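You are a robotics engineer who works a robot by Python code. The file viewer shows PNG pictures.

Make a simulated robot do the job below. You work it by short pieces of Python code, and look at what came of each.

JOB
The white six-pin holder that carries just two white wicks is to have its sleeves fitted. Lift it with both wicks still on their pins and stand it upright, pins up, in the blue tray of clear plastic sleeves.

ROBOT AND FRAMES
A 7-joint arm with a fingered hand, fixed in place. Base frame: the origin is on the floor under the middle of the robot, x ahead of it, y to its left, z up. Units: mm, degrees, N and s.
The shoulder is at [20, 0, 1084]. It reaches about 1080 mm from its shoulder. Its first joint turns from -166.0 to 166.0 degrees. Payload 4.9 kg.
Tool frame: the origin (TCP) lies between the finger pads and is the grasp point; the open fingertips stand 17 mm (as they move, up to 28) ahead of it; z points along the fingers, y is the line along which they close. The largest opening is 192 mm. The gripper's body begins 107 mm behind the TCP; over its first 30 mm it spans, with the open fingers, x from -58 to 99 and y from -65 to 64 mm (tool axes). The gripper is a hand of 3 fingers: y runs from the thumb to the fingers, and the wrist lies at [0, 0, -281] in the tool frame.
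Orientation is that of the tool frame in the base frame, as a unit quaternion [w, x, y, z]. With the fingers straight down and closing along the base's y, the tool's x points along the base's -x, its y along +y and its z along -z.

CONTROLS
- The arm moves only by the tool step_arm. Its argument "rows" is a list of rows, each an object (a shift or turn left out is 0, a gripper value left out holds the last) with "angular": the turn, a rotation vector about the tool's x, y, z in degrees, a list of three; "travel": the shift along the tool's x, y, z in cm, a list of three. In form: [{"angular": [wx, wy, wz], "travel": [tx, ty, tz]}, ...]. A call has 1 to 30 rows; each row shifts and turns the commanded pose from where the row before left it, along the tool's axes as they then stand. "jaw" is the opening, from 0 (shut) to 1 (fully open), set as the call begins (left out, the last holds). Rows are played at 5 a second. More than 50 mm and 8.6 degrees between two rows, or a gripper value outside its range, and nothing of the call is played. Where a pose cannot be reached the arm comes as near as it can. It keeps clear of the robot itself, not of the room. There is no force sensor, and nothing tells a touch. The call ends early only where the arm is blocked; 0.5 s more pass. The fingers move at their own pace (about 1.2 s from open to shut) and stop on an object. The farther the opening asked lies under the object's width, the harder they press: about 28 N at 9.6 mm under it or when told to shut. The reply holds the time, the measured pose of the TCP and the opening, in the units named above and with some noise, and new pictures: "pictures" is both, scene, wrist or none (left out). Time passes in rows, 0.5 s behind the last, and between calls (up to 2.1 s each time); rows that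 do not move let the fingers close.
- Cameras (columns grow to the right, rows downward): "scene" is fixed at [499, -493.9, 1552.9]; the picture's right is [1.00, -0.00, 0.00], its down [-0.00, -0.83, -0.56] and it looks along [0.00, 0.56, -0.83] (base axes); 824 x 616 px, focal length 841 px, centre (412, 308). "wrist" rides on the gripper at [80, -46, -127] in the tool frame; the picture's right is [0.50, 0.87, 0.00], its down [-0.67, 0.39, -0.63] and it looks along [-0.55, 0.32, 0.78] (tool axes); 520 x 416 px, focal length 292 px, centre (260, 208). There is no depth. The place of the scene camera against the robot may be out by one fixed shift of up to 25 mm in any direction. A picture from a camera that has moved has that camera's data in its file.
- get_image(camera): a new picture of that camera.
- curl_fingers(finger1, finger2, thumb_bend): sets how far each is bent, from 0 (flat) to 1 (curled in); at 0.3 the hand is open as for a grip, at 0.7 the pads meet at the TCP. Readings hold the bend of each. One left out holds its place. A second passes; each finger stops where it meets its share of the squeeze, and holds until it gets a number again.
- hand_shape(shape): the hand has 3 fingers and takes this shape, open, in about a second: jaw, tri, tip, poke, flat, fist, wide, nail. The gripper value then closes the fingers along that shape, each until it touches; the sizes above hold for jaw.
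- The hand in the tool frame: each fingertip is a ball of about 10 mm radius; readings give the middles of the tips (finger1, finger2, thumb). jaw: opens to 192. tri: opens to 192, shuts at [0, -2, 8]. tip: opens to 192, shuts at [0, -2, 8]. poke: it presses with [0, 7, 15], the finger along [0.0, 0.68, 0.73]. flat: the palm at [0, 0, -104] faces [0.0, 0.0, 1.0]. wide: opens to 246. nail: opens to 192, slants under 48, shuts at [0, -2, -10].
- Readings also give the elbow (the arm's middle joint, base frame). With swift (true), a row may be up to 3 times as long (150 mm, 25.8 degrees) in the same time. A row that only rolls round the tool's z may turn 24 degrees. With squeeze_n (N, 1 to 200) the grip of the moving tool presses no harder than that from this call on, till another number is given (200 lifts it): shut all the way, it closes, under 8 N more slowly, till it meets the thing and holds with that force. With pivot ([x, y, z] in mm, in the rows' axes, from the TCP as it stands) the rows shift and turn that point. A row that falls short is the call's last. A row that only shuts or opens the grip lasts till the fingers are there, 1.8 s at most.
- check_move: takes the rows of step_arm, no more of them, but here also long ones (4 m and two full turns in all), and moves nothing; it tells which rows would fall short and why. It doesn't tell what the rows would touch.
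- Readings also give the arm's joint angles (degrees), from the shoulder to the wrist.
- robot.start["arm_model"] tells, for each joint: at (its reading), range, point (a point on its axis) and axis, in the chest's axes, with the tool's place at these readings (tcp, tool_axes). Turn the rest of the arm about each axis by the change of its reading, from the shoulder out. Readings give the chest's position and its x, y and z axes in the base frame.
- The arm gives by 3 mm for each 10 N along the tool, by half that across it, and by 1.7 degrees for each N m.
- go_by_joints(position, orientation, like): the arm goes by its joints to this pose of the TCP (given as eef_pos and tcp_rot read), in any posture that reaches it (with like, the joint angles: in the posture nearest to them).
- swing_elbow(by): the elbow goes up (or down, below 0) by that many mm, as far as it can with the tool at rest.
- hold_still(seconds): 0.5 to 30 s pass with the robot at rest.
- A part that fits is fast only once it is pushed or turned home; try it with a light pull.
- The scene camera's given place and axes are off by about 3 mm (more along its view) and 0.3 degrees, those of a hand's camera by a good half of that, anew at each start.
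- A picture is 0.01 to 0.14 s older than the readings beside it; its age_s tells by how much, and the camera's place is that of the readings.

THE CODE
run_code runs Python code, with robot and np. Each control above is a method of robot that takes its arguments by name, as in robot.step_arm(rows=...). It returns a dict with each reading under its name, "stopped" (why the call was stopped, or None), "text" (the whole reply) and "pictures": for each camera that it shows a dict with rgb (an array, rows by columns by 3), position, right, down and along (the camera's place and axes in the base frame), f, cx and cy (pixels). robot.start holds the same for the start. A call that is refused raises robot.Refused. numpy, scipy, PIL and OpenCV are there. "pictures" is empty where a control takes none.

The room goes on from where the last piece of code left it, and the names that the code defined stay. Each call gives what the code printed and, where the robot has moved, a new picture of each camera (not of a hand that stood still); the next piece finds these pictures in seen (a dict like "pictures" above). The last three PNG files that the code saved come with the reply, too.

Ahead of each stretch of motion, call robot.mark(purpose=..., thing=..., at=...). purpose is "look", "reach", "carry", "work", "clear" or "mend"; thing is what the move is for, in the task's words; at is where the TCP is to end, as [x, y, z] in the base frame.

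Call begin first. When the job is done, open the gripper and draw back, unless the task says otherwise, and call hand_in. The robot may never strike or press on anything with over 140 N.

Request:
begin()

```text
The code runs in /workdir/runs/start0.
t: 0.0
eef_pos: [371.2, 227.4, 927.0]
tcp_rot: [0.0, -0.001, 1.0, 0.0]
width: 192.1
shape: jaw
bend: [0.3, 0.3, 0.3]
fingertips: [[91.4, 53.1, 7.9], [-91.3, 53.2, 7.7], [-0.3, -106.1, 7.7]]
joint angles: [-42.4, -5.4, 15.9, 117.1, 0.0, 52.4, -47.6]
elbow: [60.1, 39.6, 1435.4]
chest position: [0.4, -0.1, 1084.0]
chest axes: [[1.0, 0.0, 0.0], [0.0, 1.0, -0.0001], [0.0, 0.0001, 1.0]]
at 0 s; pictures: scene, wrist
```

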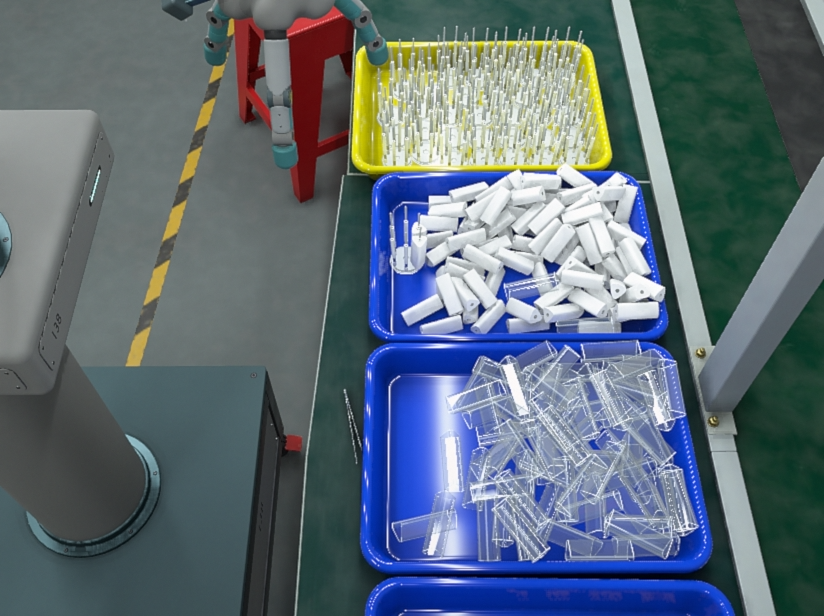

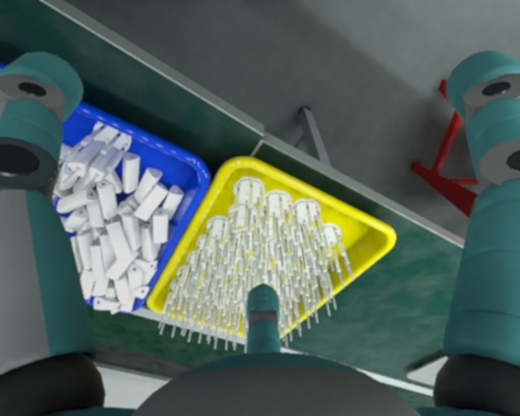

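```python
from PIL import Image
import cv2
print(robot.start.keys())
for k,v in robot.start.items():
    if k not in('pictures',): print(k, v)
P=robot.start['pictures']
for c in P:
    print(c,{k:v for k,v in P[c].items() if k!='rgb'})
def crop(rgb,box,s,name):
    im=Image.fromarray(rgb).crop(box); im=im.resize((im.width*s,im.height*s),Image.BICUBIC); im.save(name)
crop(P['scene']['rgb'],(360,180,480,300),8,'a.png')
crop(P['scene']['rgb'],(330,330,560,600),4,'b.png')
```

```text
dict_keys(['stopped', 'text', 't', 'eef_pos', 'tcp_rot', 'width', 'shape', 'bend', 'fingertips', 'joint angles', 'elbow', 'chest position', 'chest axes', 'pictures', 'arm_model'])
stopped None
text t: 0.0
eef_pos: [371.2, 227.4, 927.0]
tcp_rot: [0.0, -0.001, 1.0, 0.0]
width: 192.1
shape: jaw
bend: [0.3, 0.3, 0.3]
fingertips: [[91.4, 53.1, 7.9], [-91.3, 53.2, 7.7], [-0.3, -106.1, 7.7]]
joint angles: [-42.4, -5.4, 15.9, 117.1, 0.0, 52.4, -47.6]
elbow: [60.1, 39.6, 1435.4]
chest position: [0.4, -0.1, 1084.0]
chest axes: [[1.0, 0.0, 0.0], [0.0, 1.0, -0.0001], [0.0, 0.0001, 1.0]]
t 0.0
eef_pos [371.2, 227.4, 927.0]
tcp_rot [0.0, -0.001, 1.0, 0.0]
width 192.1
shape jaw
bend [0.3, 0.3, 0.3]
fingertips [[91.4, 53.1, 7.9], [-91.3, 53.2, 7.7], [-0.3, -106.1, 7.7]]
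joint angles [-42.4, -5.4, 15.9, 117.1, 0.0, 52.4, -47.6]
elbow [60.1, 39.6, 1435.4]
chest position [0.4, -0.1, 1084.0]
chest axes [[1.0, 0.0, 0.0], [0.0, 1.0, -0.0001], [0.0, 0.0001, 1.0]]
arm_model {'at': [-42.4, -5.42, 15.89, 117.14, 0.0, 52.39, -47.6], 'range': [[-164.0, 164.0], [-84.0, 118.0], [-26.0, 95.0], [2.0, 147.0], [-164.0, 164.0], [-115.0, 115.0], [-172.0, 172.0]], 'point': [[20.0, -0.1, -173.2], [20.0, -0.1, 0.2], [7.3, -11.6, 180.3], [60.4, 36.8, 351.0], [157.1, 125.2, 300.1], [370.7, 227.8, 125.3], [370.7, 227.8, 55.3]], 'axis': [[0.0, 0.0001, -1.0], [-0.6743, 0.7384, 0.0], [-0.6743, 0.7384, 0.0], [-0.6743, 0.7384, 0.0], [0.585, 0.5342, -0.6103], [-0.6743, 0.7384, 0.0], [0.0, 0.0, -1.0]], 'slides': [False, False, False, False, False, False, False], 'tcp': [370.7, 227.8, -155.9], 'tool_axes': [[-1.0, -0.0001, 0.0], [-0.0001, 1.0, 0.0], [0.0, 0.0, -1.0]]}
scene {'position': array([ 499. , -493.9, 1552.9]), 'right': array([ 1.    , -0.0033,  0.    ]), 'down': array([-0.0028, -0.8304, -0.5572]), 'along': array([ 0.0019,  0.5572, -0.8304]), 'f': 840.9, 'cx': 412.0, 'cy': 308.0, 'age_s': 0.061}
wrist {'position': array([ 290.9,  181.4, 1055. ]), 'right': array([-0.5002,  0.8659, -0.0014]), 'down': array([0.6701, 0.3881, 0.6327]), 'along': array([ 0.5483,  0.3155, -0.7745]), 'f': 292.4, 'cx': 260.0, 'cy': 208.0, 'age_s': 0.031}
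at 0 s; pictures: a.png, b.png
```

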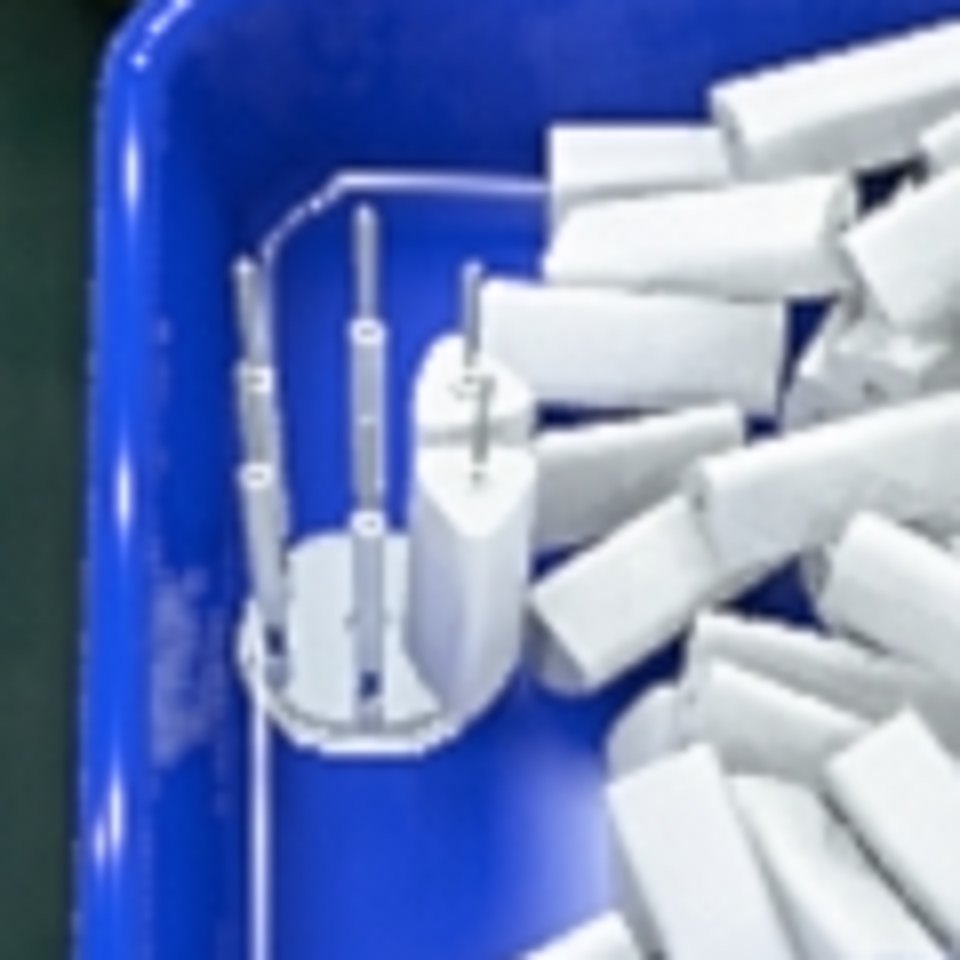

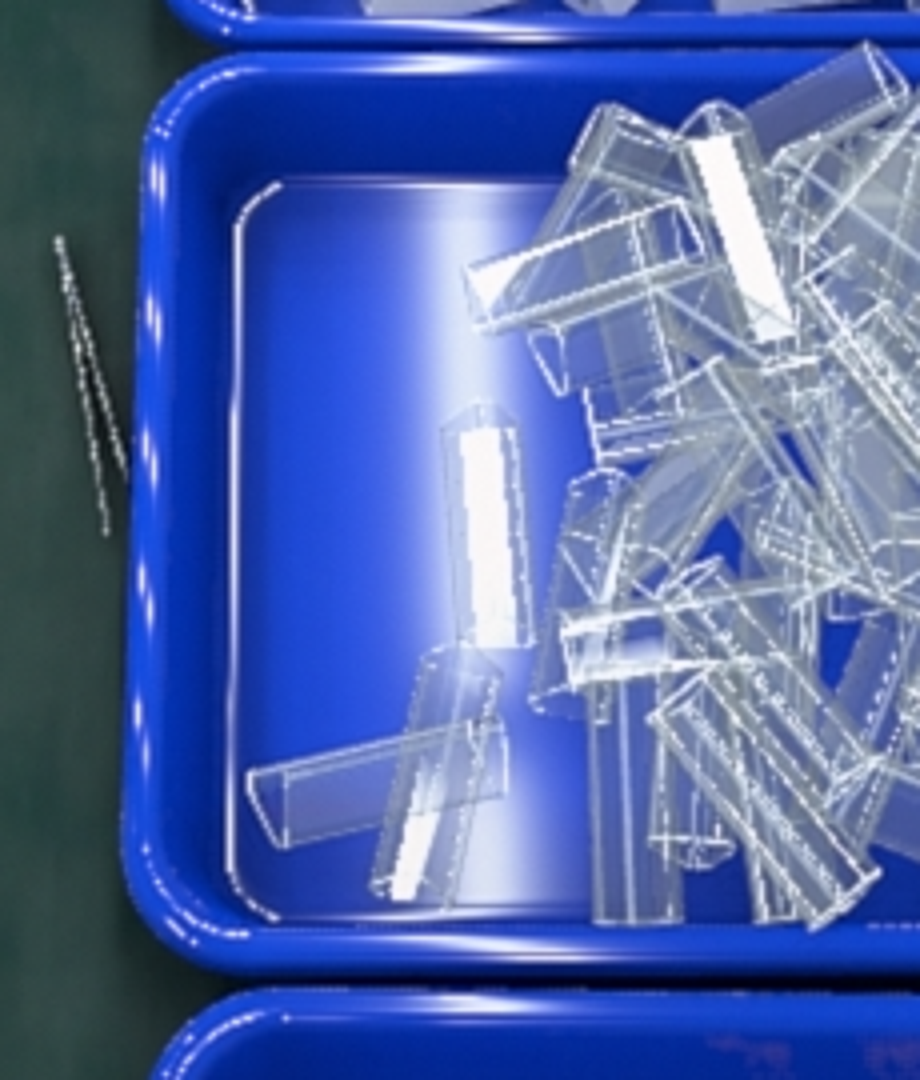

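```python
def avg(cam,n=8):
    ims=[]
    for i in range(n):
        r=robot.get_image(camera=cam)
        p=r['pictures'][cam]; ims.append(p['rgb'].astype(float))
    p=dict(p); p['rgb']=np.clip(np.mean(ims,0)+.5,0,255).astype(np.uint8); return p
S0=avg('scene'); W0=avg('wrist')
print({k:v for k,v in S0.items() if k!='rgb'},{k:v for k,v in W0.items() if k!='rgb'})
def ray(p,u,v):
    d=np.array(p['along'])+np.array(p['right'])*(u-p['cx'])/p['f']+np.array(p['down'])*(v-p['cy'])/p['f']
    return np.array(p['position'],float),d/np.linalg.norm(d)
def onz(p,u,v,z):
    o,d=ray(p,u,v); return o+d*(z-o[2])/d[2]
def proj(p,X):
    q=np.array(X,float)-p['position']; z=q@p['along']
    return np.array([p['cx']+p['f']*(q@p['right'])/z,p['cy']+p['f']*(q@p['down'])/z]).T
def tri(obs):
    A=np.zeros((3,3));b=np.zeros(3);R=[]
    for p,u,v in obs:
        o,d=ray(p,u,v);M=np.eye(3)-np.outer(d,d);A+=M;b+=M@o;R.append((M,o))
    X=np.linalg.solve(A,b);return X.round(1),[round(float(np.linalg.norm(M@(X-o))),1) for M,o in R]
crop(W0['rgb'],(40,80,420,360),3,'a.png')
crop(S0['rgb'],(330,10,700,360),3,'b.png')
crop(S0['rgb'],(160,0,420,190),4,'c.png')
```

```text
{'position': array([ 499. , -493.9, 1552.9]), 'right': array([ 1.    , -0.0033,  0.    ]), 'down': array([-0.0028, -0.8304, -0.5572]), 'along': array([ 0.0019,  0.5572, -0.8304]), 'f': 840.9, 'cx': 412.0, 'cy': 308.0, 'age_s': 0.061} {'position': array([ 290.9,  181.4, 1055. ]), 'right': array([-0.5002,  0.8659, -0.0014]), 'down': array([0.6701, 0.3881, 0.6327]), 'along': array([ 0.5483,  0.3155, -0.7745]), 'f': 292.4, 'cx': 260.0, 'cy': 208.0, 'age_s': 0.031}
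at 0 s; pictures: a.png, b.png, c.png
```

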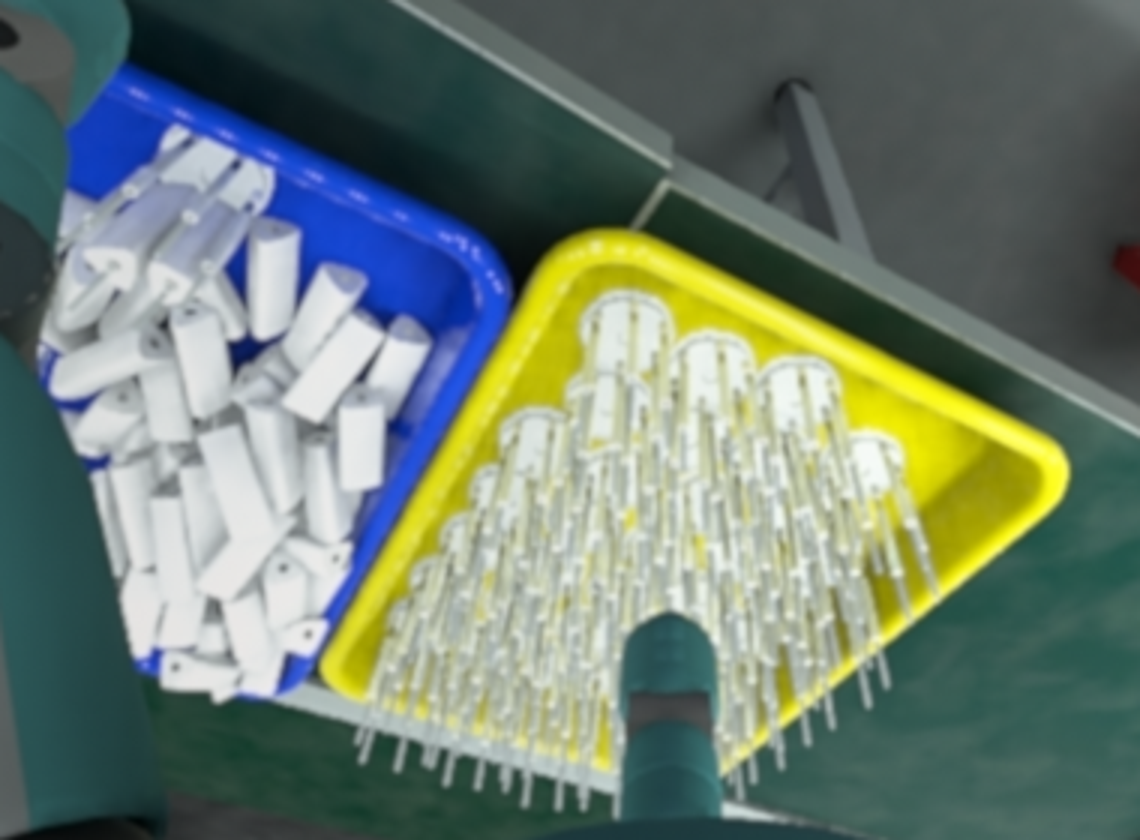

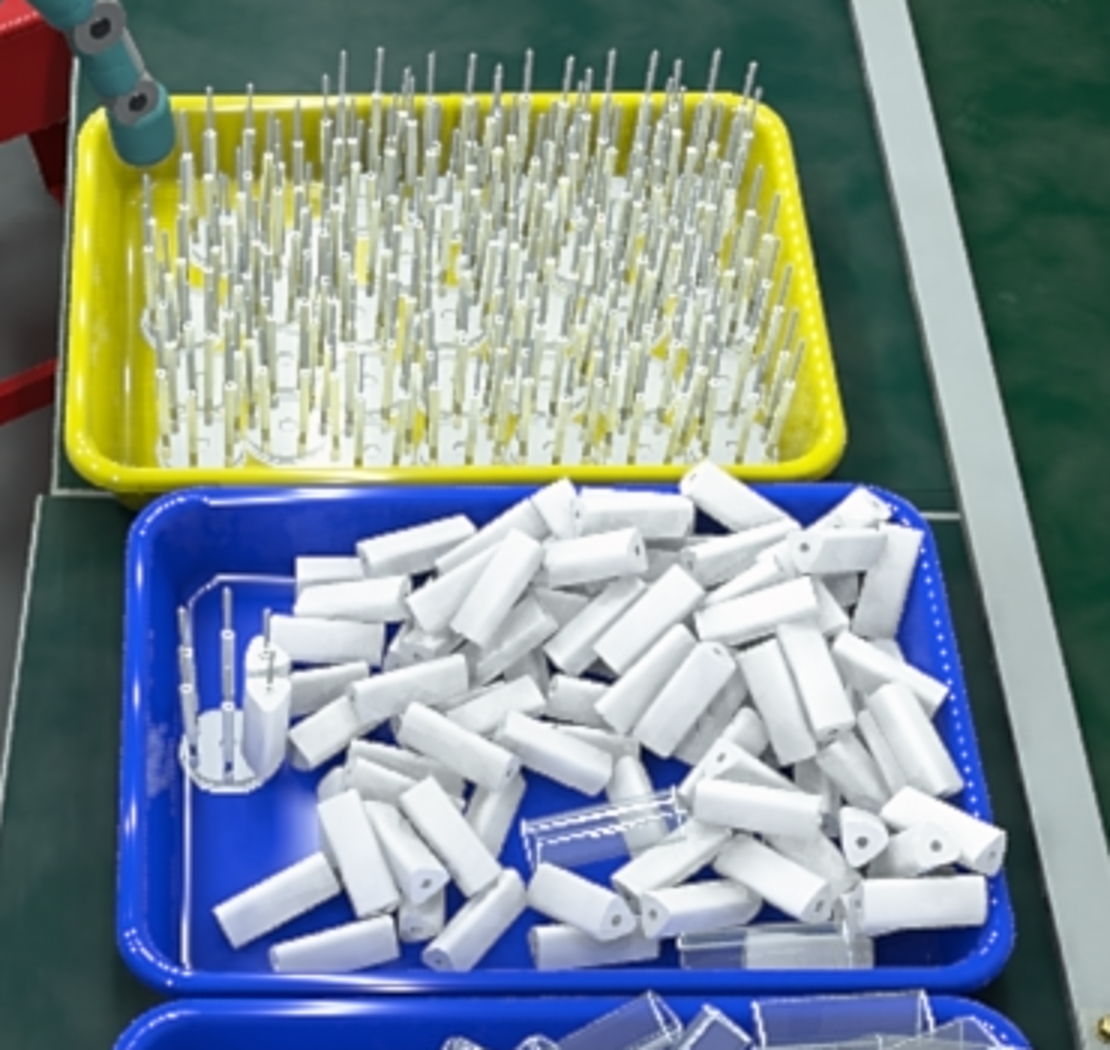

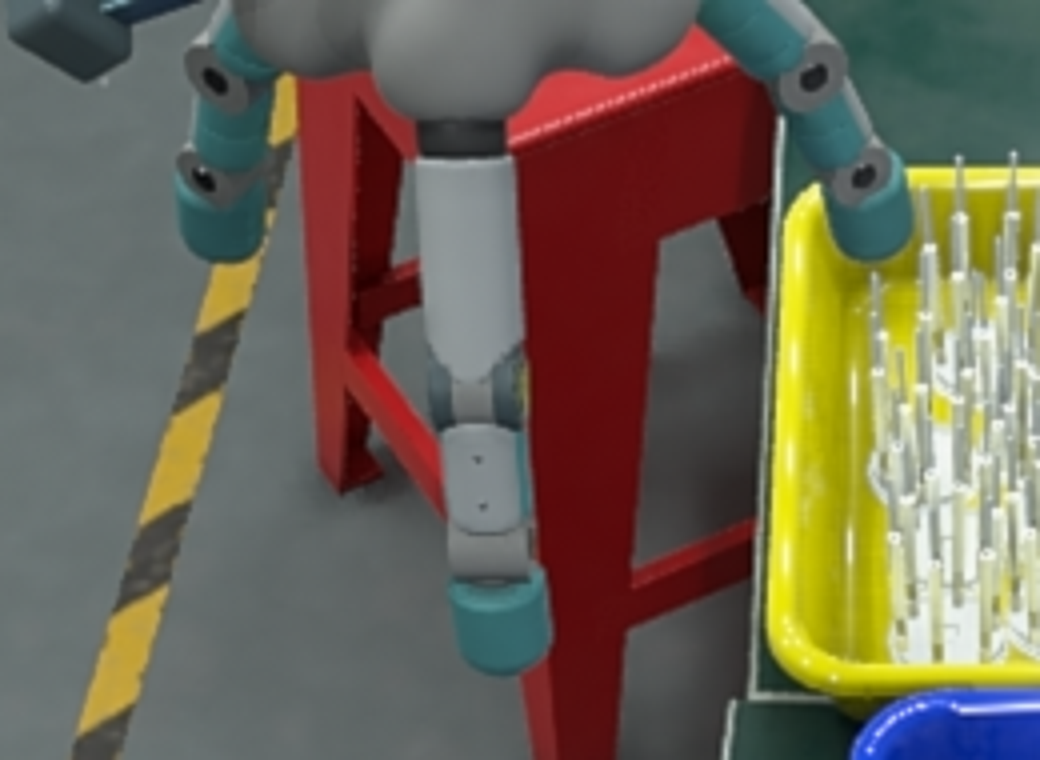

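```python
from scipy.spatial.transform import Rotation as Rot
def Rq(q): return Rot.from_quat([q[1],q[2],q[3],q[0]]).as_matrix()
st=robot.start
R0=Rq(st['tcp_rot']);p0=np.array(st['eef_pos'])
tips=np.array([p0+R0@np.array(t) for t in st['fingertips']]);print(tips)
for t in tips: print(proj(S0,t),(proj(S0,t)-[160,0])*4, proj(W0,t))
def w(x,y): return (W0,40+x/3-.5+.5,80+y/3)
def s(x,y): return (S0,330+x/3,10+y/3)
print('table corner',tri([w(668,182),s(53,492)]))
print('table corner2',tri([w(672,165),s(40,496)]))
def s8(x,y): return (S0,360+x/8,180+y/8)
print('wick top near',tri([w(110,262),s8(477,480)]))
print('wick top far',tri([w(172,282),s8(472,385)]))
crop(W0['rgb'],(50,110,150,210),10,'a.png')
crop(S0['rgb'],(380,195,440,285),11,'b.png')
```

```text
[[279.69398291 280.31709398 919.1       ]
 [462.39341751 280.78249342 919.3       ]
 [371.71219919 121.3008122  919.3       ]]
[217.11244166  54.01086022] [228.44976663 216.04344087] [465.18434064  84.36287036]
[377.61414098  53.24131677] [870.45656391 212.96526706] [260.58899191 293.79839763]
[286.8189344  155.57287824] [507.2757376  622.29151295] [53.17086287 84.65044545]
table corner (array([419.7, 258.6, 746.1]), [2.1, 2.1])
table corner2 (array([413.8, 257. , 744.8]), [1.7, 1.7])
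wick top near (array([510.5, 100. , 807.3]), [1.3, 1.3])
wick top far (array([509.9, 118.6, 805.6]), [1.2, 1.2])
at 0 s; pictures: a.png, b.png
```

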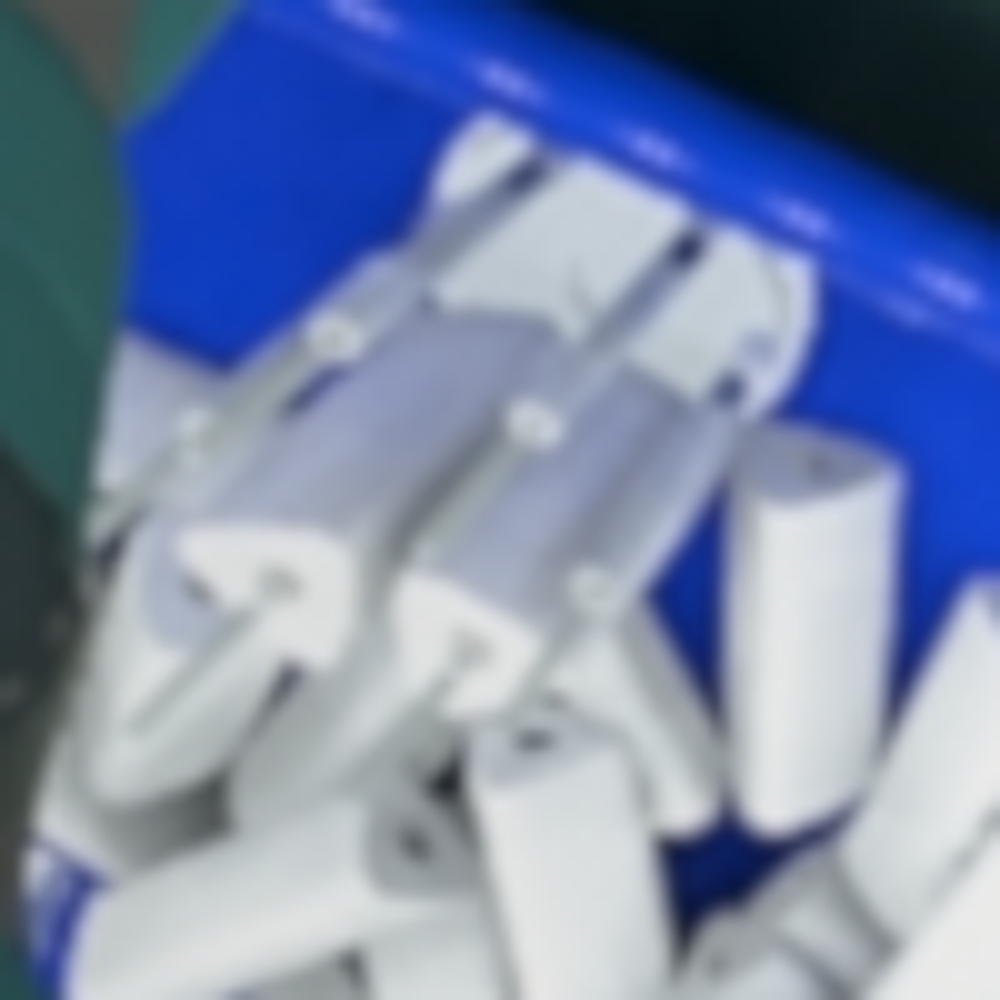

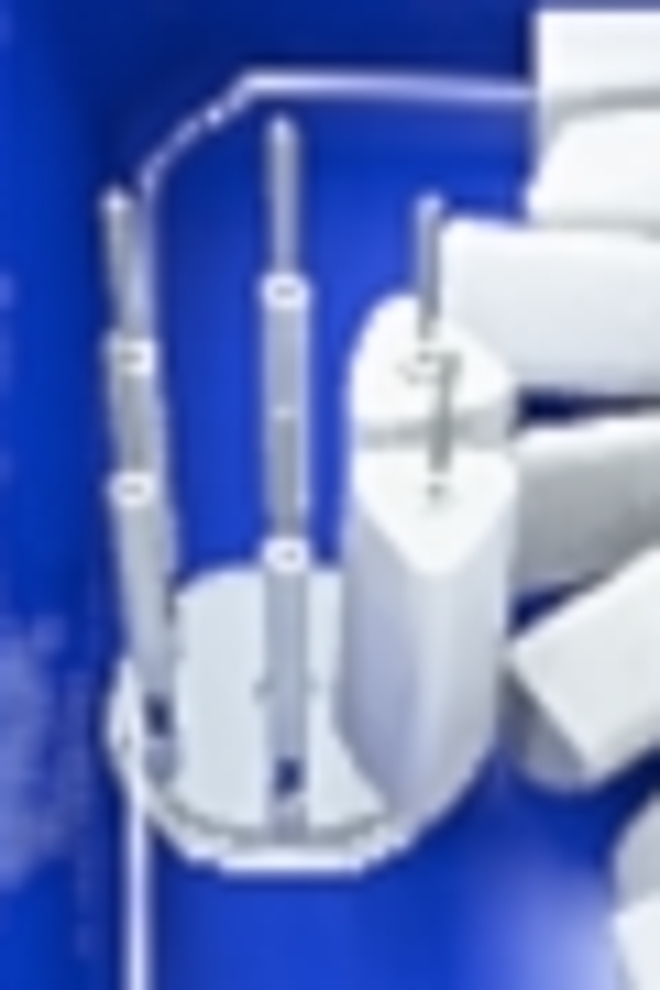

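```python
def w(x,y): return (W0,50+x/10,110+y/10)
def s(x,y): return (S0,380+x/11,195+y/11)
for n,a,b in [('near mid',(195,432),(287,555)),('near left',(335,337),(130,490)),('far left',(535,425),(130,357)),('far mid',(592,587),(285,291)),('wick near',(278,582),(437,490)),('wick far',(470,655),(430,358)),('tip near wick',(130,730),(445,358))]:
    print(n,tri([w(*a),s(*b)]))
for z in (748,750,752,755):
    print(z,[onz(*s(*q),z).round(1) for q in [(108,715),(290,872),(290,568),(290,700)]])
for z in (820,825,830):
    print(z,[onz(*s(*q),z).round(1) for q in [(115,195),(282,125),(430,203),(285,412)]])
def w3(x,y): return (W0,40+x/3,80+y/3)
def s3(x,y): return (S0,330+x/3,10+y/3)
print('blue rim corner',tri([w3(482,252),s3(155,508)]))
print('yellow rim corner',tri([w3(580,243),s3(88,466)]))
print('yellow rim corner far',tri([w3(1058,462),s3(95,115)]))
for z in (780,790,800):
    print(z,[onz(S0,u,v,z).round(0) for u,v in [(371,255),(378,255),(520,174),(520,338),(363,450),(372,450),(480,345),(480,572)]])
for z in (748,):
    print(z,[onz(S0,u,v,z).round(0) for u,v in [(392,255),(410,202),(389,450),(420,376),(440,435),(420,515),(392,525),(446,398)]])
```

```text
near mid (array([495.7,  91.8, 808.4]), [1.9, 1.9])
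near left (array([479.6, 101.2, 807.3]), [1.9, 1.9])
far left (array([479.6, 119.1, 807.3]), [2.1, 2.1])
far mid (array([495.4, 127.7, 807.3]), [1.9, 1.9])
wick near (array([510.8, 101. , 807.2]), [1.5, 1.5])
wick far (array([510.3, 118.8, 806.9]), [1.7, 1.7])
tip near wick (array([511.9,  99.2, 831.5]), [2.3, 2.3])
748 [array([474.5, 115.6, 748. ]), array([494.3,  94.3, 748. ]), array([494.3, 135.8, 748. ]), array([494.3, 117.5, 748. ])]
750 [array([474.6, 114. , 750. ]), array([494.3,  92.9, 750. ]), array([494.3, 134.2, 750. ]), array([494.3, 116. , 750. ])]
752 [array([474.6, 112.5, 752. ]), array([494.4,  91.4, 752. ]), array([494.3, 132.7, 752. ]), array([494.3, 114.5, 752. ])]
755 [array([474.7, 110.3, 755. ]), array([494.4,  89.2, 755. ]), array([494.4, 130.3, 755. ]), array([494.4, 112.2, 755. ])]
820 [array([476.6, 128.3, 820. ]), array([493.9, 137.7, 820. ]), array([509.2, 127.1, 820. ]), array([494.2,  99.5, 820. ])]
825 [array([476.8, 124. , 825. ]), array([493.9, 133.4, 825. ]), array([509.1, 122.9, 825. ]), array([494.3,  95.5, 825. ])]
830 [array([476.9, 119.8, 830. ]), array([494. , 129.1, 830. ]), array([509. , 118.6, 830. ]), array([494.3,  91.4, 830. ])]
blue rim corner (array([462.8, 207.9, 786.3]), [2.3, 2.3])
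yellow rim corner (array([437.4, 233.3, 788.3]), [1.6, 1.6])
yellow rim corner far (array([432.7, 457.5, 785.4]), [1.7, 1.7])
780 [array([454.,  99., 780.]), array([462.,  99., 780.]), array([635., 224., 780.]), array([617., -15., 780.]), array([ 451., -145.,  780.]), array([ 460., -145.,  780.]), array([574., -23., 780.]), array([ 562., -266.,  780.])]
790 [array([454.,  91., 790.]), array([462.,  91., 790.]), array([634., 215., 790.]), array([616., -21., 790.]), array([ 452., -150.,  790.]), array([ 461., -150.,  790.]), array([573., -30., 790.]), array([ 561., -269.,  790.])]
800 [array([455.,  83., 800.]), array([463.,  83., 800.]), array([632., 206., 800.]), array([614., -27., 800.]), array([ 453., -154.,  800.]), array([ 461., -154.,  800.]), array([572., -36., 800.]), array([ 560., -272.,  800.])]
748 [array([477., 123., 748.]), array([499., 207., 748.]), array([ 476., -131.,  748.]), array([509., -43., 748.]), array([ 530., -114.,  748.]), array([ 508., -200.,  748.]), array([ 480., -211.,  748.]), array([537., -70., 748.])]
at 0 s; pictures: none, as the robot has not moved
```

```python
RD=np.diag([-1.,1.,-1.])
def Ryaw(a): return Rot.from_euler('z',a,degrees=True).as_matrix()@RD
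cmd={'p':p0.copy(),'R':R0.copy()}
def mkrows(poses):
    p,R=cmd['p'],cmd['R'];rows=[]
    for q,Q in poses:
        rows.append({'travel':(R.T@(q-p)/10).round(4).tolist(),'angular':Rot.from_matrix(R.T@Q).as_rotvec(degrees=True).round(4).tolist()})
        p,R=q,Q
    return rows
def ease(n): return (1-np.cos(np.pi*np.arange(1,n+1)/n))/2
def bez(pts,t):
    pts=[np.array(p,float) for p in pts]
    while len(pts)>1: pts=[a*(1-t)+b*t for a,b in zip(pts,pts[1:])]
    return pts[0]
def curve(ctrl,Q,n):
    R=cmd['R'];rv=Rot.from_matrix(R.T@Q).as_rotvec()
    return [(bez([cmd['p']]+list(ctrl),t),R@Rot.from_rotvec(rv*t).as_matrix()) for t in ease(n)]
def show(r):
    print({k:r[k] for k in ('stopped','t','eef_pos','tcp_rot','width','bend','fingertips','joint angles') if k in r})
def play(poses,**kw):
    r=robot.step_arm(rows=mkrows(poses),**kw)
    cmd['p'],cmd['R']=poses[-1][0].copy(),poses[-1][1].copy()
    show(r);return r
tgt=np.array([495.,110.,875.])
poses=curve([[485,120,925],tgt],Ryaw(-30),10)
c=robot.check_move(rows=mkrows(poses));print(c['text'])
robot.mark(purpose='reach',thing='white six-pin holder with two wicks',at=tgt.tolist())
r=play(poses,jaw=0.33)
S1=avg('scene');W1=avg('wrist');r1=r
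crop(W1['rgb'],(0,0,520,416),2,'a.png')
crop(S1['rgb'],(320,100,500,300),5,'b.png')
```

```text
every row is in reach
fingertips at the last pose, as now bent (base frame): [[442.0, 202.0, 868.0], [600.0, 110.0, 868.0], [441.0, 18.0, 868.0]]
{'stopped': None, 't': 2.5, 'eef_pos': [495.1, 110.9, 876.0], 'tcp_rot': [0.0, 0.258, 0.966, 0.0], 'width': 63.8, 'bend': [0.59, 0.59, 0.56], 'fingertips': [[31.9, 18.1, 6.4], [-31.9, 18.6, 6.4], [0.4, -41.9, 6.7]], 'joint angles': [-21.1, 8.2, 18.0, 105.5, 0.0, 48.3, -38.9]}
at 2 s; pictures: scene, wrist, a.png, b.png
```

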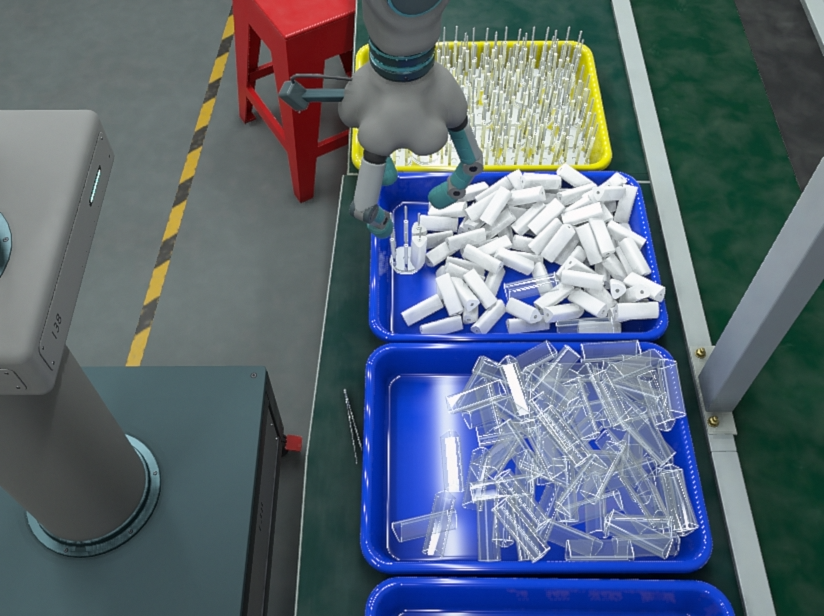

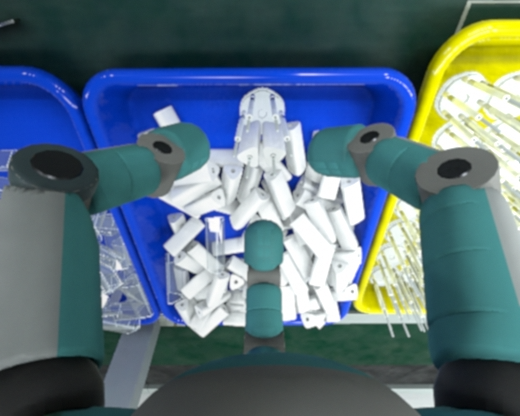

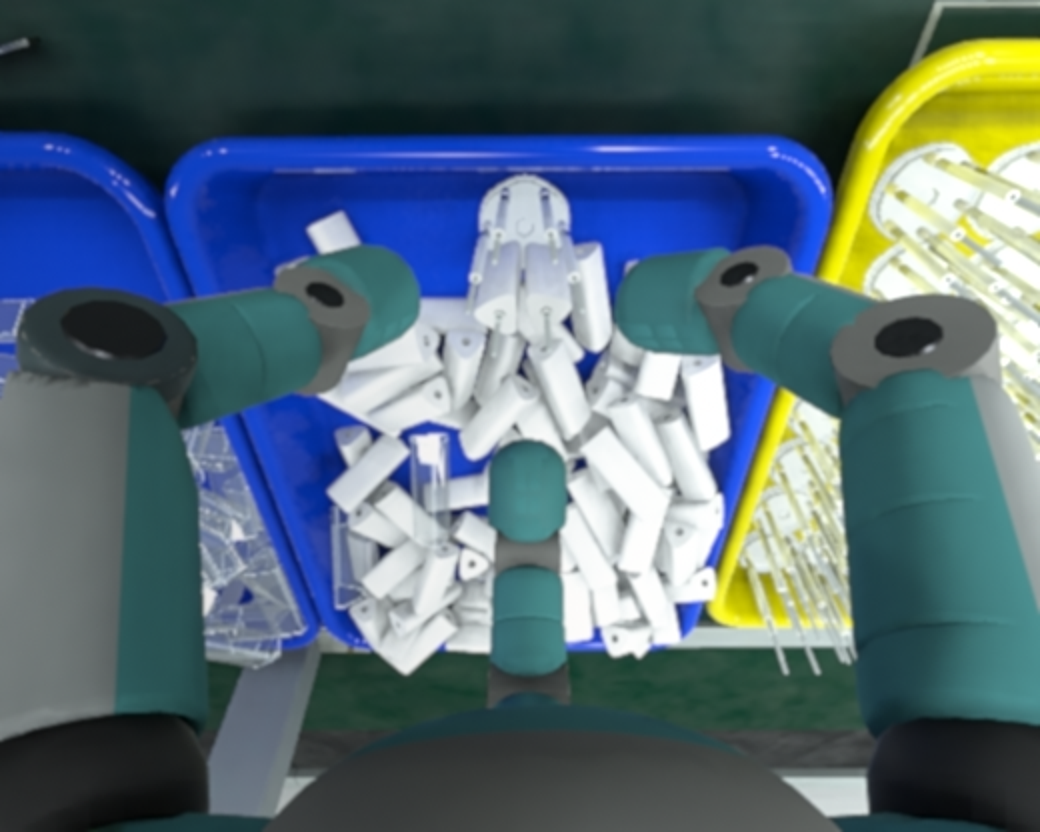

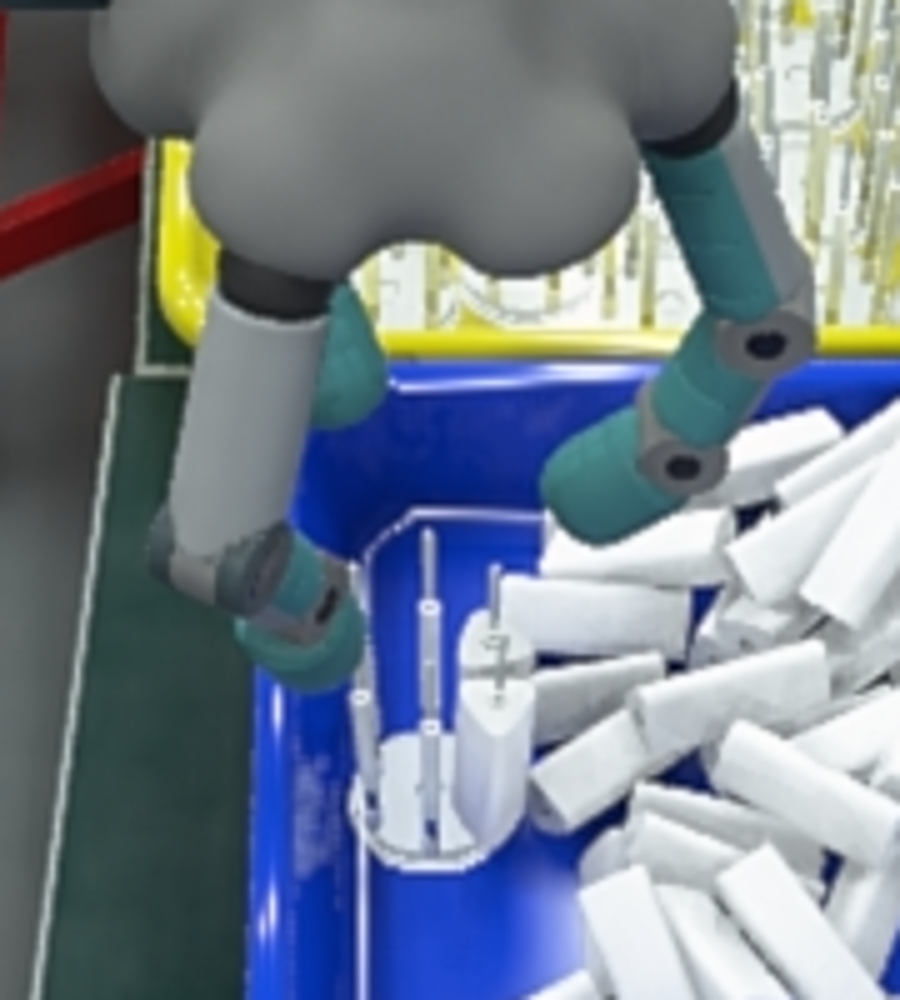

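```python
print({k:v for k,v in W1.items() if k!='rgb'})
crop(W1['rgb'],(220,80,310,190),10,'a.png')
def tipsb(r): 
    R=Rq(r['tcp_rot']);p=np.array(r['eef_pos']);return np.array([p+R@np.array(t) for t in r['fingertips']])
def overlay(p,box,s,name,pts=(),balls=()):
    im=Image.fromarray(p['rgb']).crop(box); im=np.array(im.resize((im.width*s,im.height*s),Image.BICUBIC))
    for X in pts:
        u=(proj(p,X)-box[:2])*s; cv2.circle(im,(int(u[0]),int(u[1])),3,(255,0,0),-1)
    for X,rad in balls:
        u=(proj(p,X)-box[:2])*s; z=(X-p['position'])@p['along']
        cv2.circle(im,(int(u[0]),int(u[1])),int(rad*p['f']/z*s),(255,255,0),1);cv2.circle(im,(int(u[0]),int(u[1])),2,(255,255,0),-1)
    Image.fromarray(im).save(name)
def pins(c,a0,z,rad=18): return [np.array([c[0]+rad*np.cos(np.radians(a0+60*i)),c[1]+rad*np.sin(np.radians(a0+60*i)),z]) for i in range(6)]
T=tipsb(r1);print(T)
overlay(W1,(150,70,380,290),5,'b.png',pins((495,110),30,807)+pins((495,110),30,831),[(t,10) for t in T])
overlay(S1,(350,140,480,290),7,'c.png',pins((495,110),30,807)+pins((495,110),30,831),[(t,10) for t in T])
```

```text
{'position': array([ 402.4,  109.4, 1003.7]), 'right': array([ 5.e-04,  1.e+00, -4.e-04]), 'down': array([ 7.755e-01, -1.000e-04,  6.314e-01]), 'along': array([ 6.314e-01, -6.000e-04, -7.755e-01]), 'f': 292.4, 'cx': 260.0, 'cy': 208.0, 'age_s': 0.042}
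[[476.47255311 142.49490817 869.6       ]
 [532.02590565 111.11792582 869.6       ]
 [473.86211019  74.77906374 869.3       ]]
at 2 s; pictures: a.png, b.png, c.png
```

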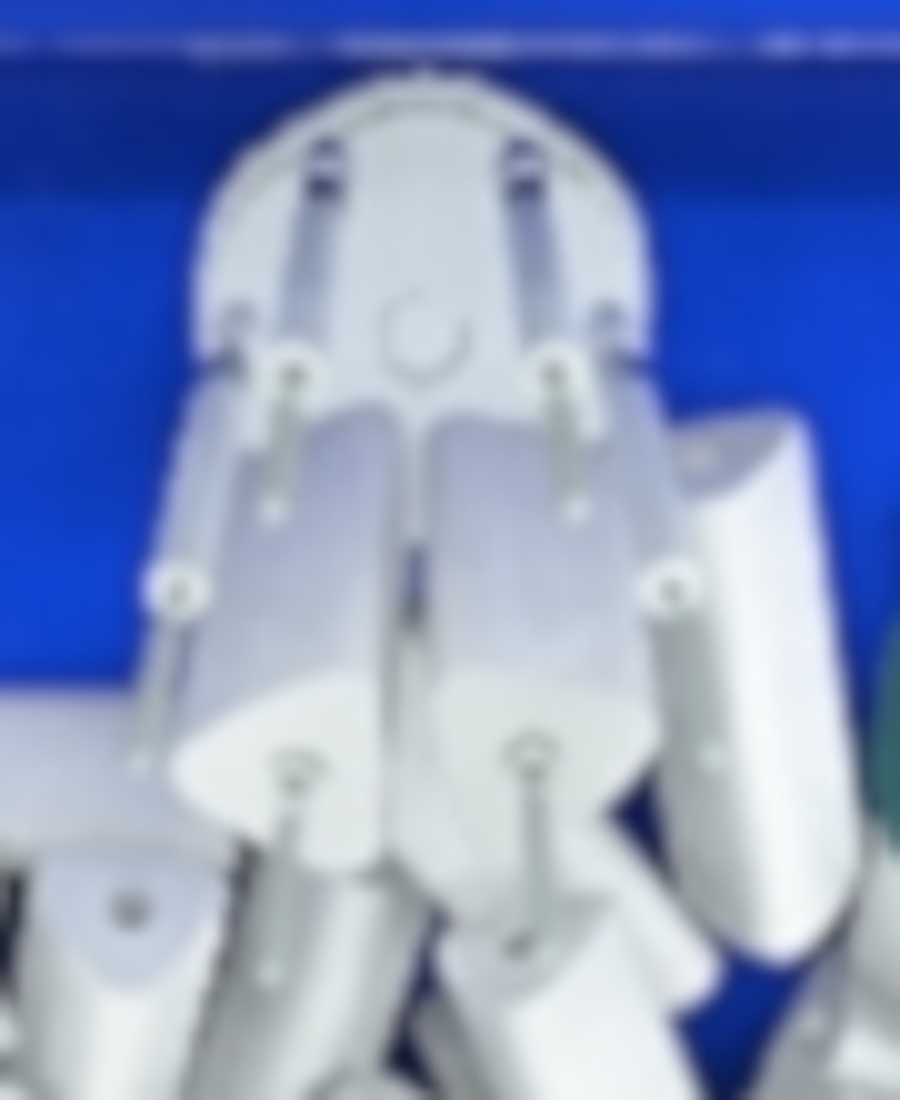

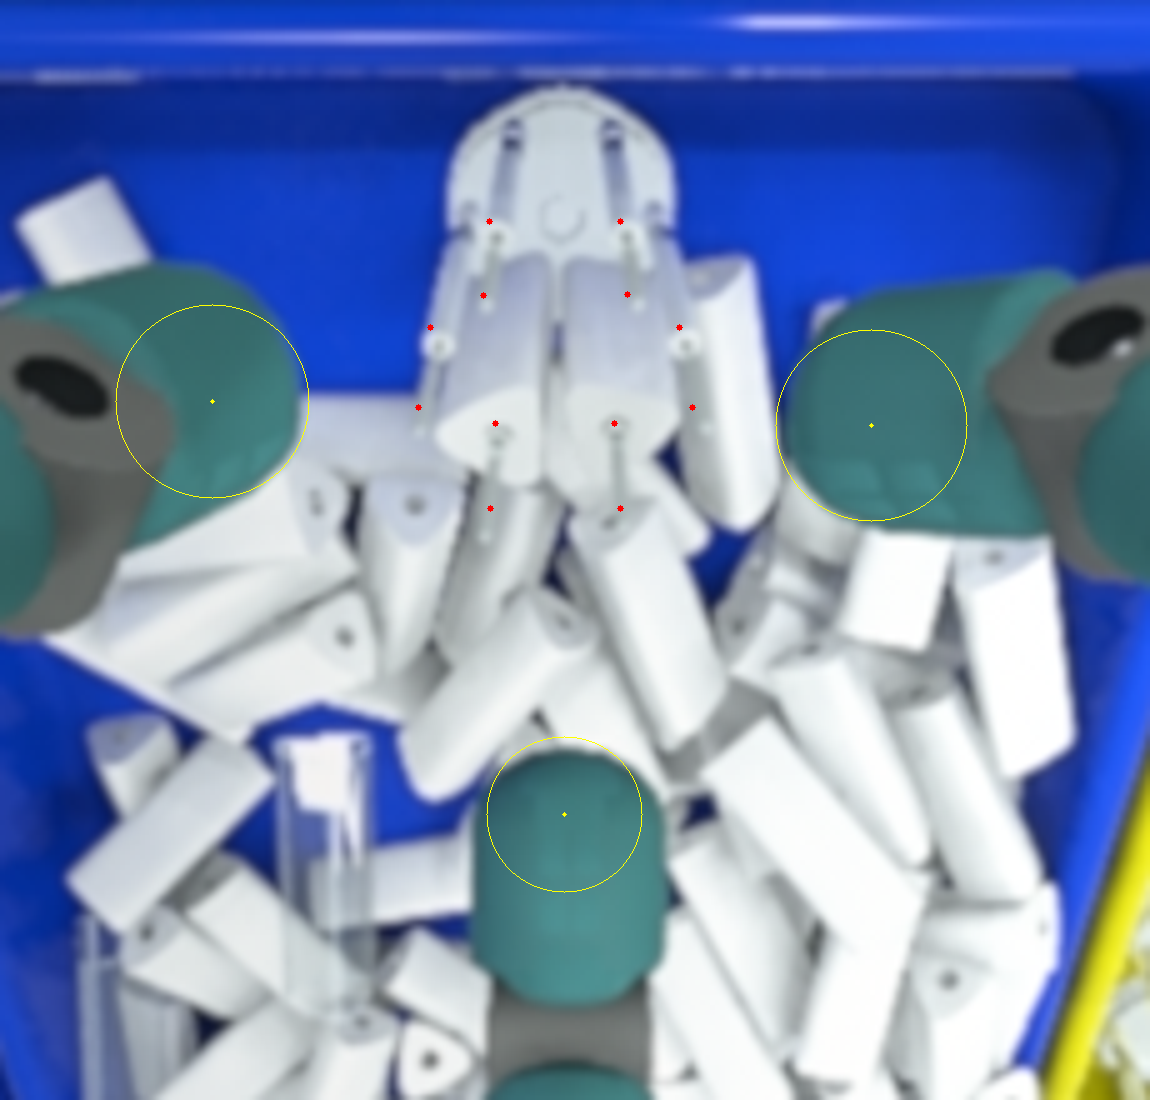

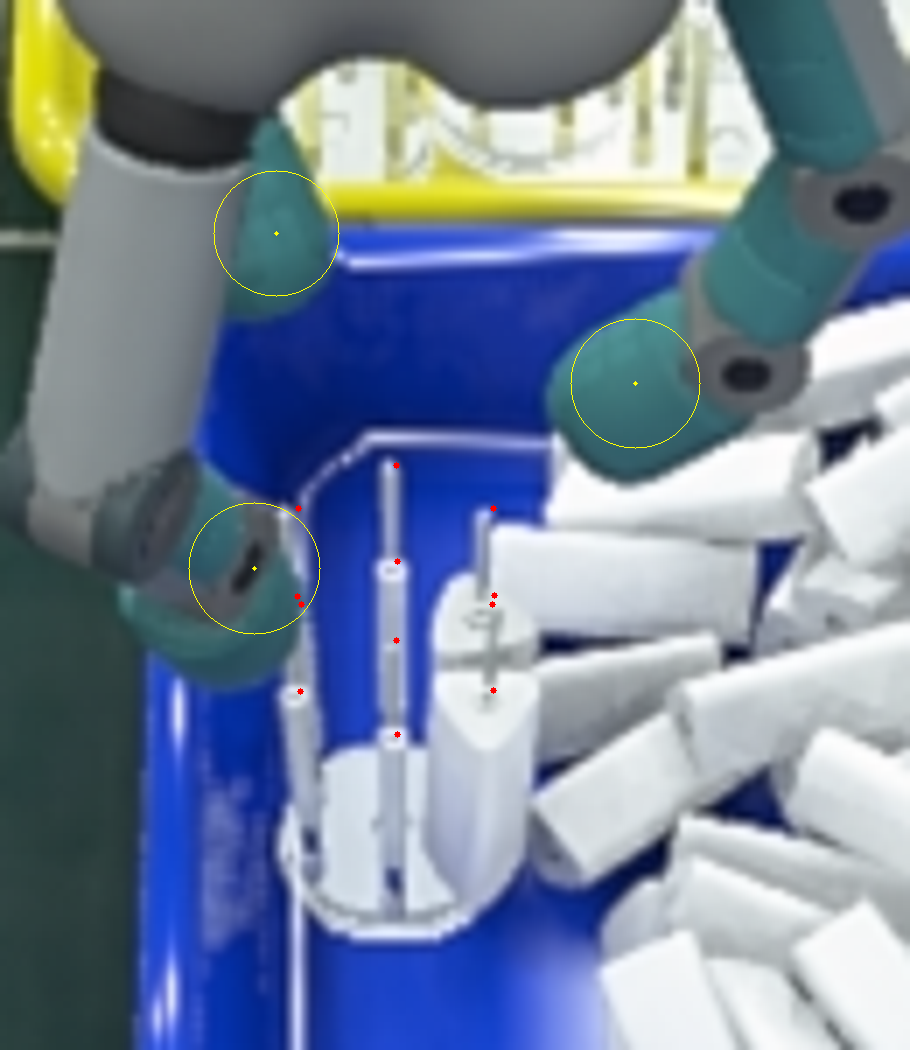

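```python
from scipy.optimize import least_squares
# pin index: 0:30deg(far wick) 1:90(far mid) 2:150(far left) 3:210(near left) 4:270(near mid) 5:330(near wick)
oW0={('s',4):(195,432),('s',3):(335,337),('s',2):(535,425),('s',1):(592,587),('s',5):(278,582),('s',0):(470,655)}
oS={('s',4):(287,555),('s',3):(130,490),('s',2):(130,357),('s',1):(285,291),('s',5):(437,490),('s',0):(432,358),('t',2):(116,200),('t',1):(282,128),('t',0):(430,205),('t',4):(285,412)}
oW1={('s',3):(292,372),('s',2):(554,372),('s',4):(177,590),('s',1):(671,590),('s',5):(297,775),('s',0):(530,765),('t',3):(273,510),('t',2):(577,508),('t',4):(138,762),('t',1):(713,752),('t',5):(269,972)}
def adj(p,dt,dr):
    M=np.array([p['right'],p['down'],p['along']]).T;M2=M@Rot.from_rotvec(np.radians(dr)).as_matrix()
    q=dict(p);q['position']=p['position']+M@dt;q['right'],q['down'],q['along']=M2.T;return q
def res(x):
    c=x[:2];a0,zs,zt,rad=x[2:6]
    Sx=adj(S0,x[6:9],x[9:12]);Wa=adj(W0,x[12:15],x[15:18]);Wb=adj(W1,x[12:15],x[15:18])
    P={'s':pins(c,a0,zs,rad),'t':pins(c,a0,zt,rad)};o=[]
    for cam,ob,org,sc in((Wa,oW0,(50,110),10),(Sx,oS,(380,195),11),(Wb,oW1,(220,80),10)):
        for (k,i),u in ob.items(): o+=list((proj(cam,P[k][i])-(np.array(u)/sc+org))/0.5)
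    for t,u in zip(tips,[(220,222),(870,218),(500,630)]): o+=list((proj(Sx,t)-(np.array(u)/4+[160,0]))/1.5)
    for t,u in zip(T,[(265,250),(622,402),(228,605)]): o+=list((proj(Sx,t)-(np.array(u)/7+[350,140]))/1.5)
    for t,u in zip(T,[(872,420),(569,825),(205,395)]): o+=list((proj(Wb,t)-(np.array(u)/5+[150,70]))/2)
    o+=list(x[6:9]/12)+list(x[9:12]/.3)+list(x[12:15]/1.7)+list(x[15:18]/.2)
    return np.array(o)
f=least_squares(res,np.r_[495,110,30,807,831,18,np.zeros(12)])
print(f.x.round(2),np.sqrt(np.mean(f.fun**2)));print(np.sqrt(np.diag(np.linalg.inv(f.jac.T@f.jac))).round(2))
X=f.x
Sc=adj(S0,X[6:9],X[9:12]);Wc=adj(W1,X[12:15],X[15:18])
for z in (748,750,752,754,756):
    print(z,onz(Wc,220+42.4,80+33.5,z).round(1),onz(Sc,380+287/11,195+697/11,z).round(1),onz(Wc,220+19.5,80+30,z).round(1),onz(Wc,220+65.3,80+30,z).round(1))
print(robot.hold_still.__doc__)
```

```text
[ 4.9590e+02  1.1060e+02  2.9910e+01  8.0912e+02  8.3392e+02  1.8260e+01
  2.2700e+00 -3.8200e+00  1.3400e+00 -4.0000e-02  0.0000e+00 -1.1000e-01
  5.5000e-01  1.4000e-01  1.7000e-01  1.2000e-01 -1.7000e-01 -7.0000e-02] 1.1677679249151547
[0.67 0.55 0.29 1.2  1.12 0.12 4.13 4.09 4.95 0.25 0.25 0.19 0.63 0.72
 0.89 0.17 0.16 0.11]
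748 [501.4 111.1 748. ] [496.2 121.7 748. ] [498.2  90.8 748. ] [498.2 131.3 748. ]
750 [500.6 111.1 750. ] [496.2 120.2 750. ] [497.5  90.9 750. ] [497.5 131.1 750. ]
752 [499.8 111.  752. ] [496.2 118.7 752. ] [496.7  91.1 752. ] [496.7 131.  752. ]
754 [499.1 111.  754. ] [496.2 117.2 754. ] [496.   91.2 754. ] [496.  130.8 754. ]
756 [498.3 111.  756. ] [496.2 115.6 756. ] [495.2  91.4 756. ] [495.2 130.6 756. ]
None
at 2 s; pictures: none, as the robot has not moved
```

```python
g=np.array([496.4,111.4,830.])
robot.mark(purpose='reach',thing='white six-pin holder with two wicks',at=g.tolist())
r2=play(curve([g],Ryaw(-30),6),jaw=0.26)
S2=avg('scene');W2=avg('wrist')
def cS(p): return adj(p,X[6:9],X[9:12])
def cW(p): return adj(p,X[12:15],X[15:18])
T2=tipsb(r2);print(T2.round(1))
PP=pins(X[:2],X[2],X[3],X[5])+pins(X[:2],X[2],X[4],X[5])
overlay(cW(W2),(180,100,350,270),6,'a.png',PP,[(t,10) for t in T2])
overlay(cS(S2),(350,170,470,290),8,'b.png',PP,[(t,10) for t in T2])
```

```text
{'stopped': None, 't': 4.0, 'eef_pos': [494.4, 111.7, 830.7], 'tcp_rot': [0.0, 0.258, 0.966, 0.0], 'width': 49.4, 'bend': [0.6, 0.59, 0.6], 'fingertips': [[29.9, 16.8, 7.8], [-29.2, 17.4, 8.3], [-0.1, -34.9, 8.4]], 'joint angles': [-21.2, 11.9, 20.4, 104.7, 0.0, 43.1, -38.8]}
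[[476.9 141.2 822.9]
 [528.4 112.2 822.4]
 [477.1  81.4 822.3]]
at 4 s; pictures: scene, wrist, a.png, b.png
```

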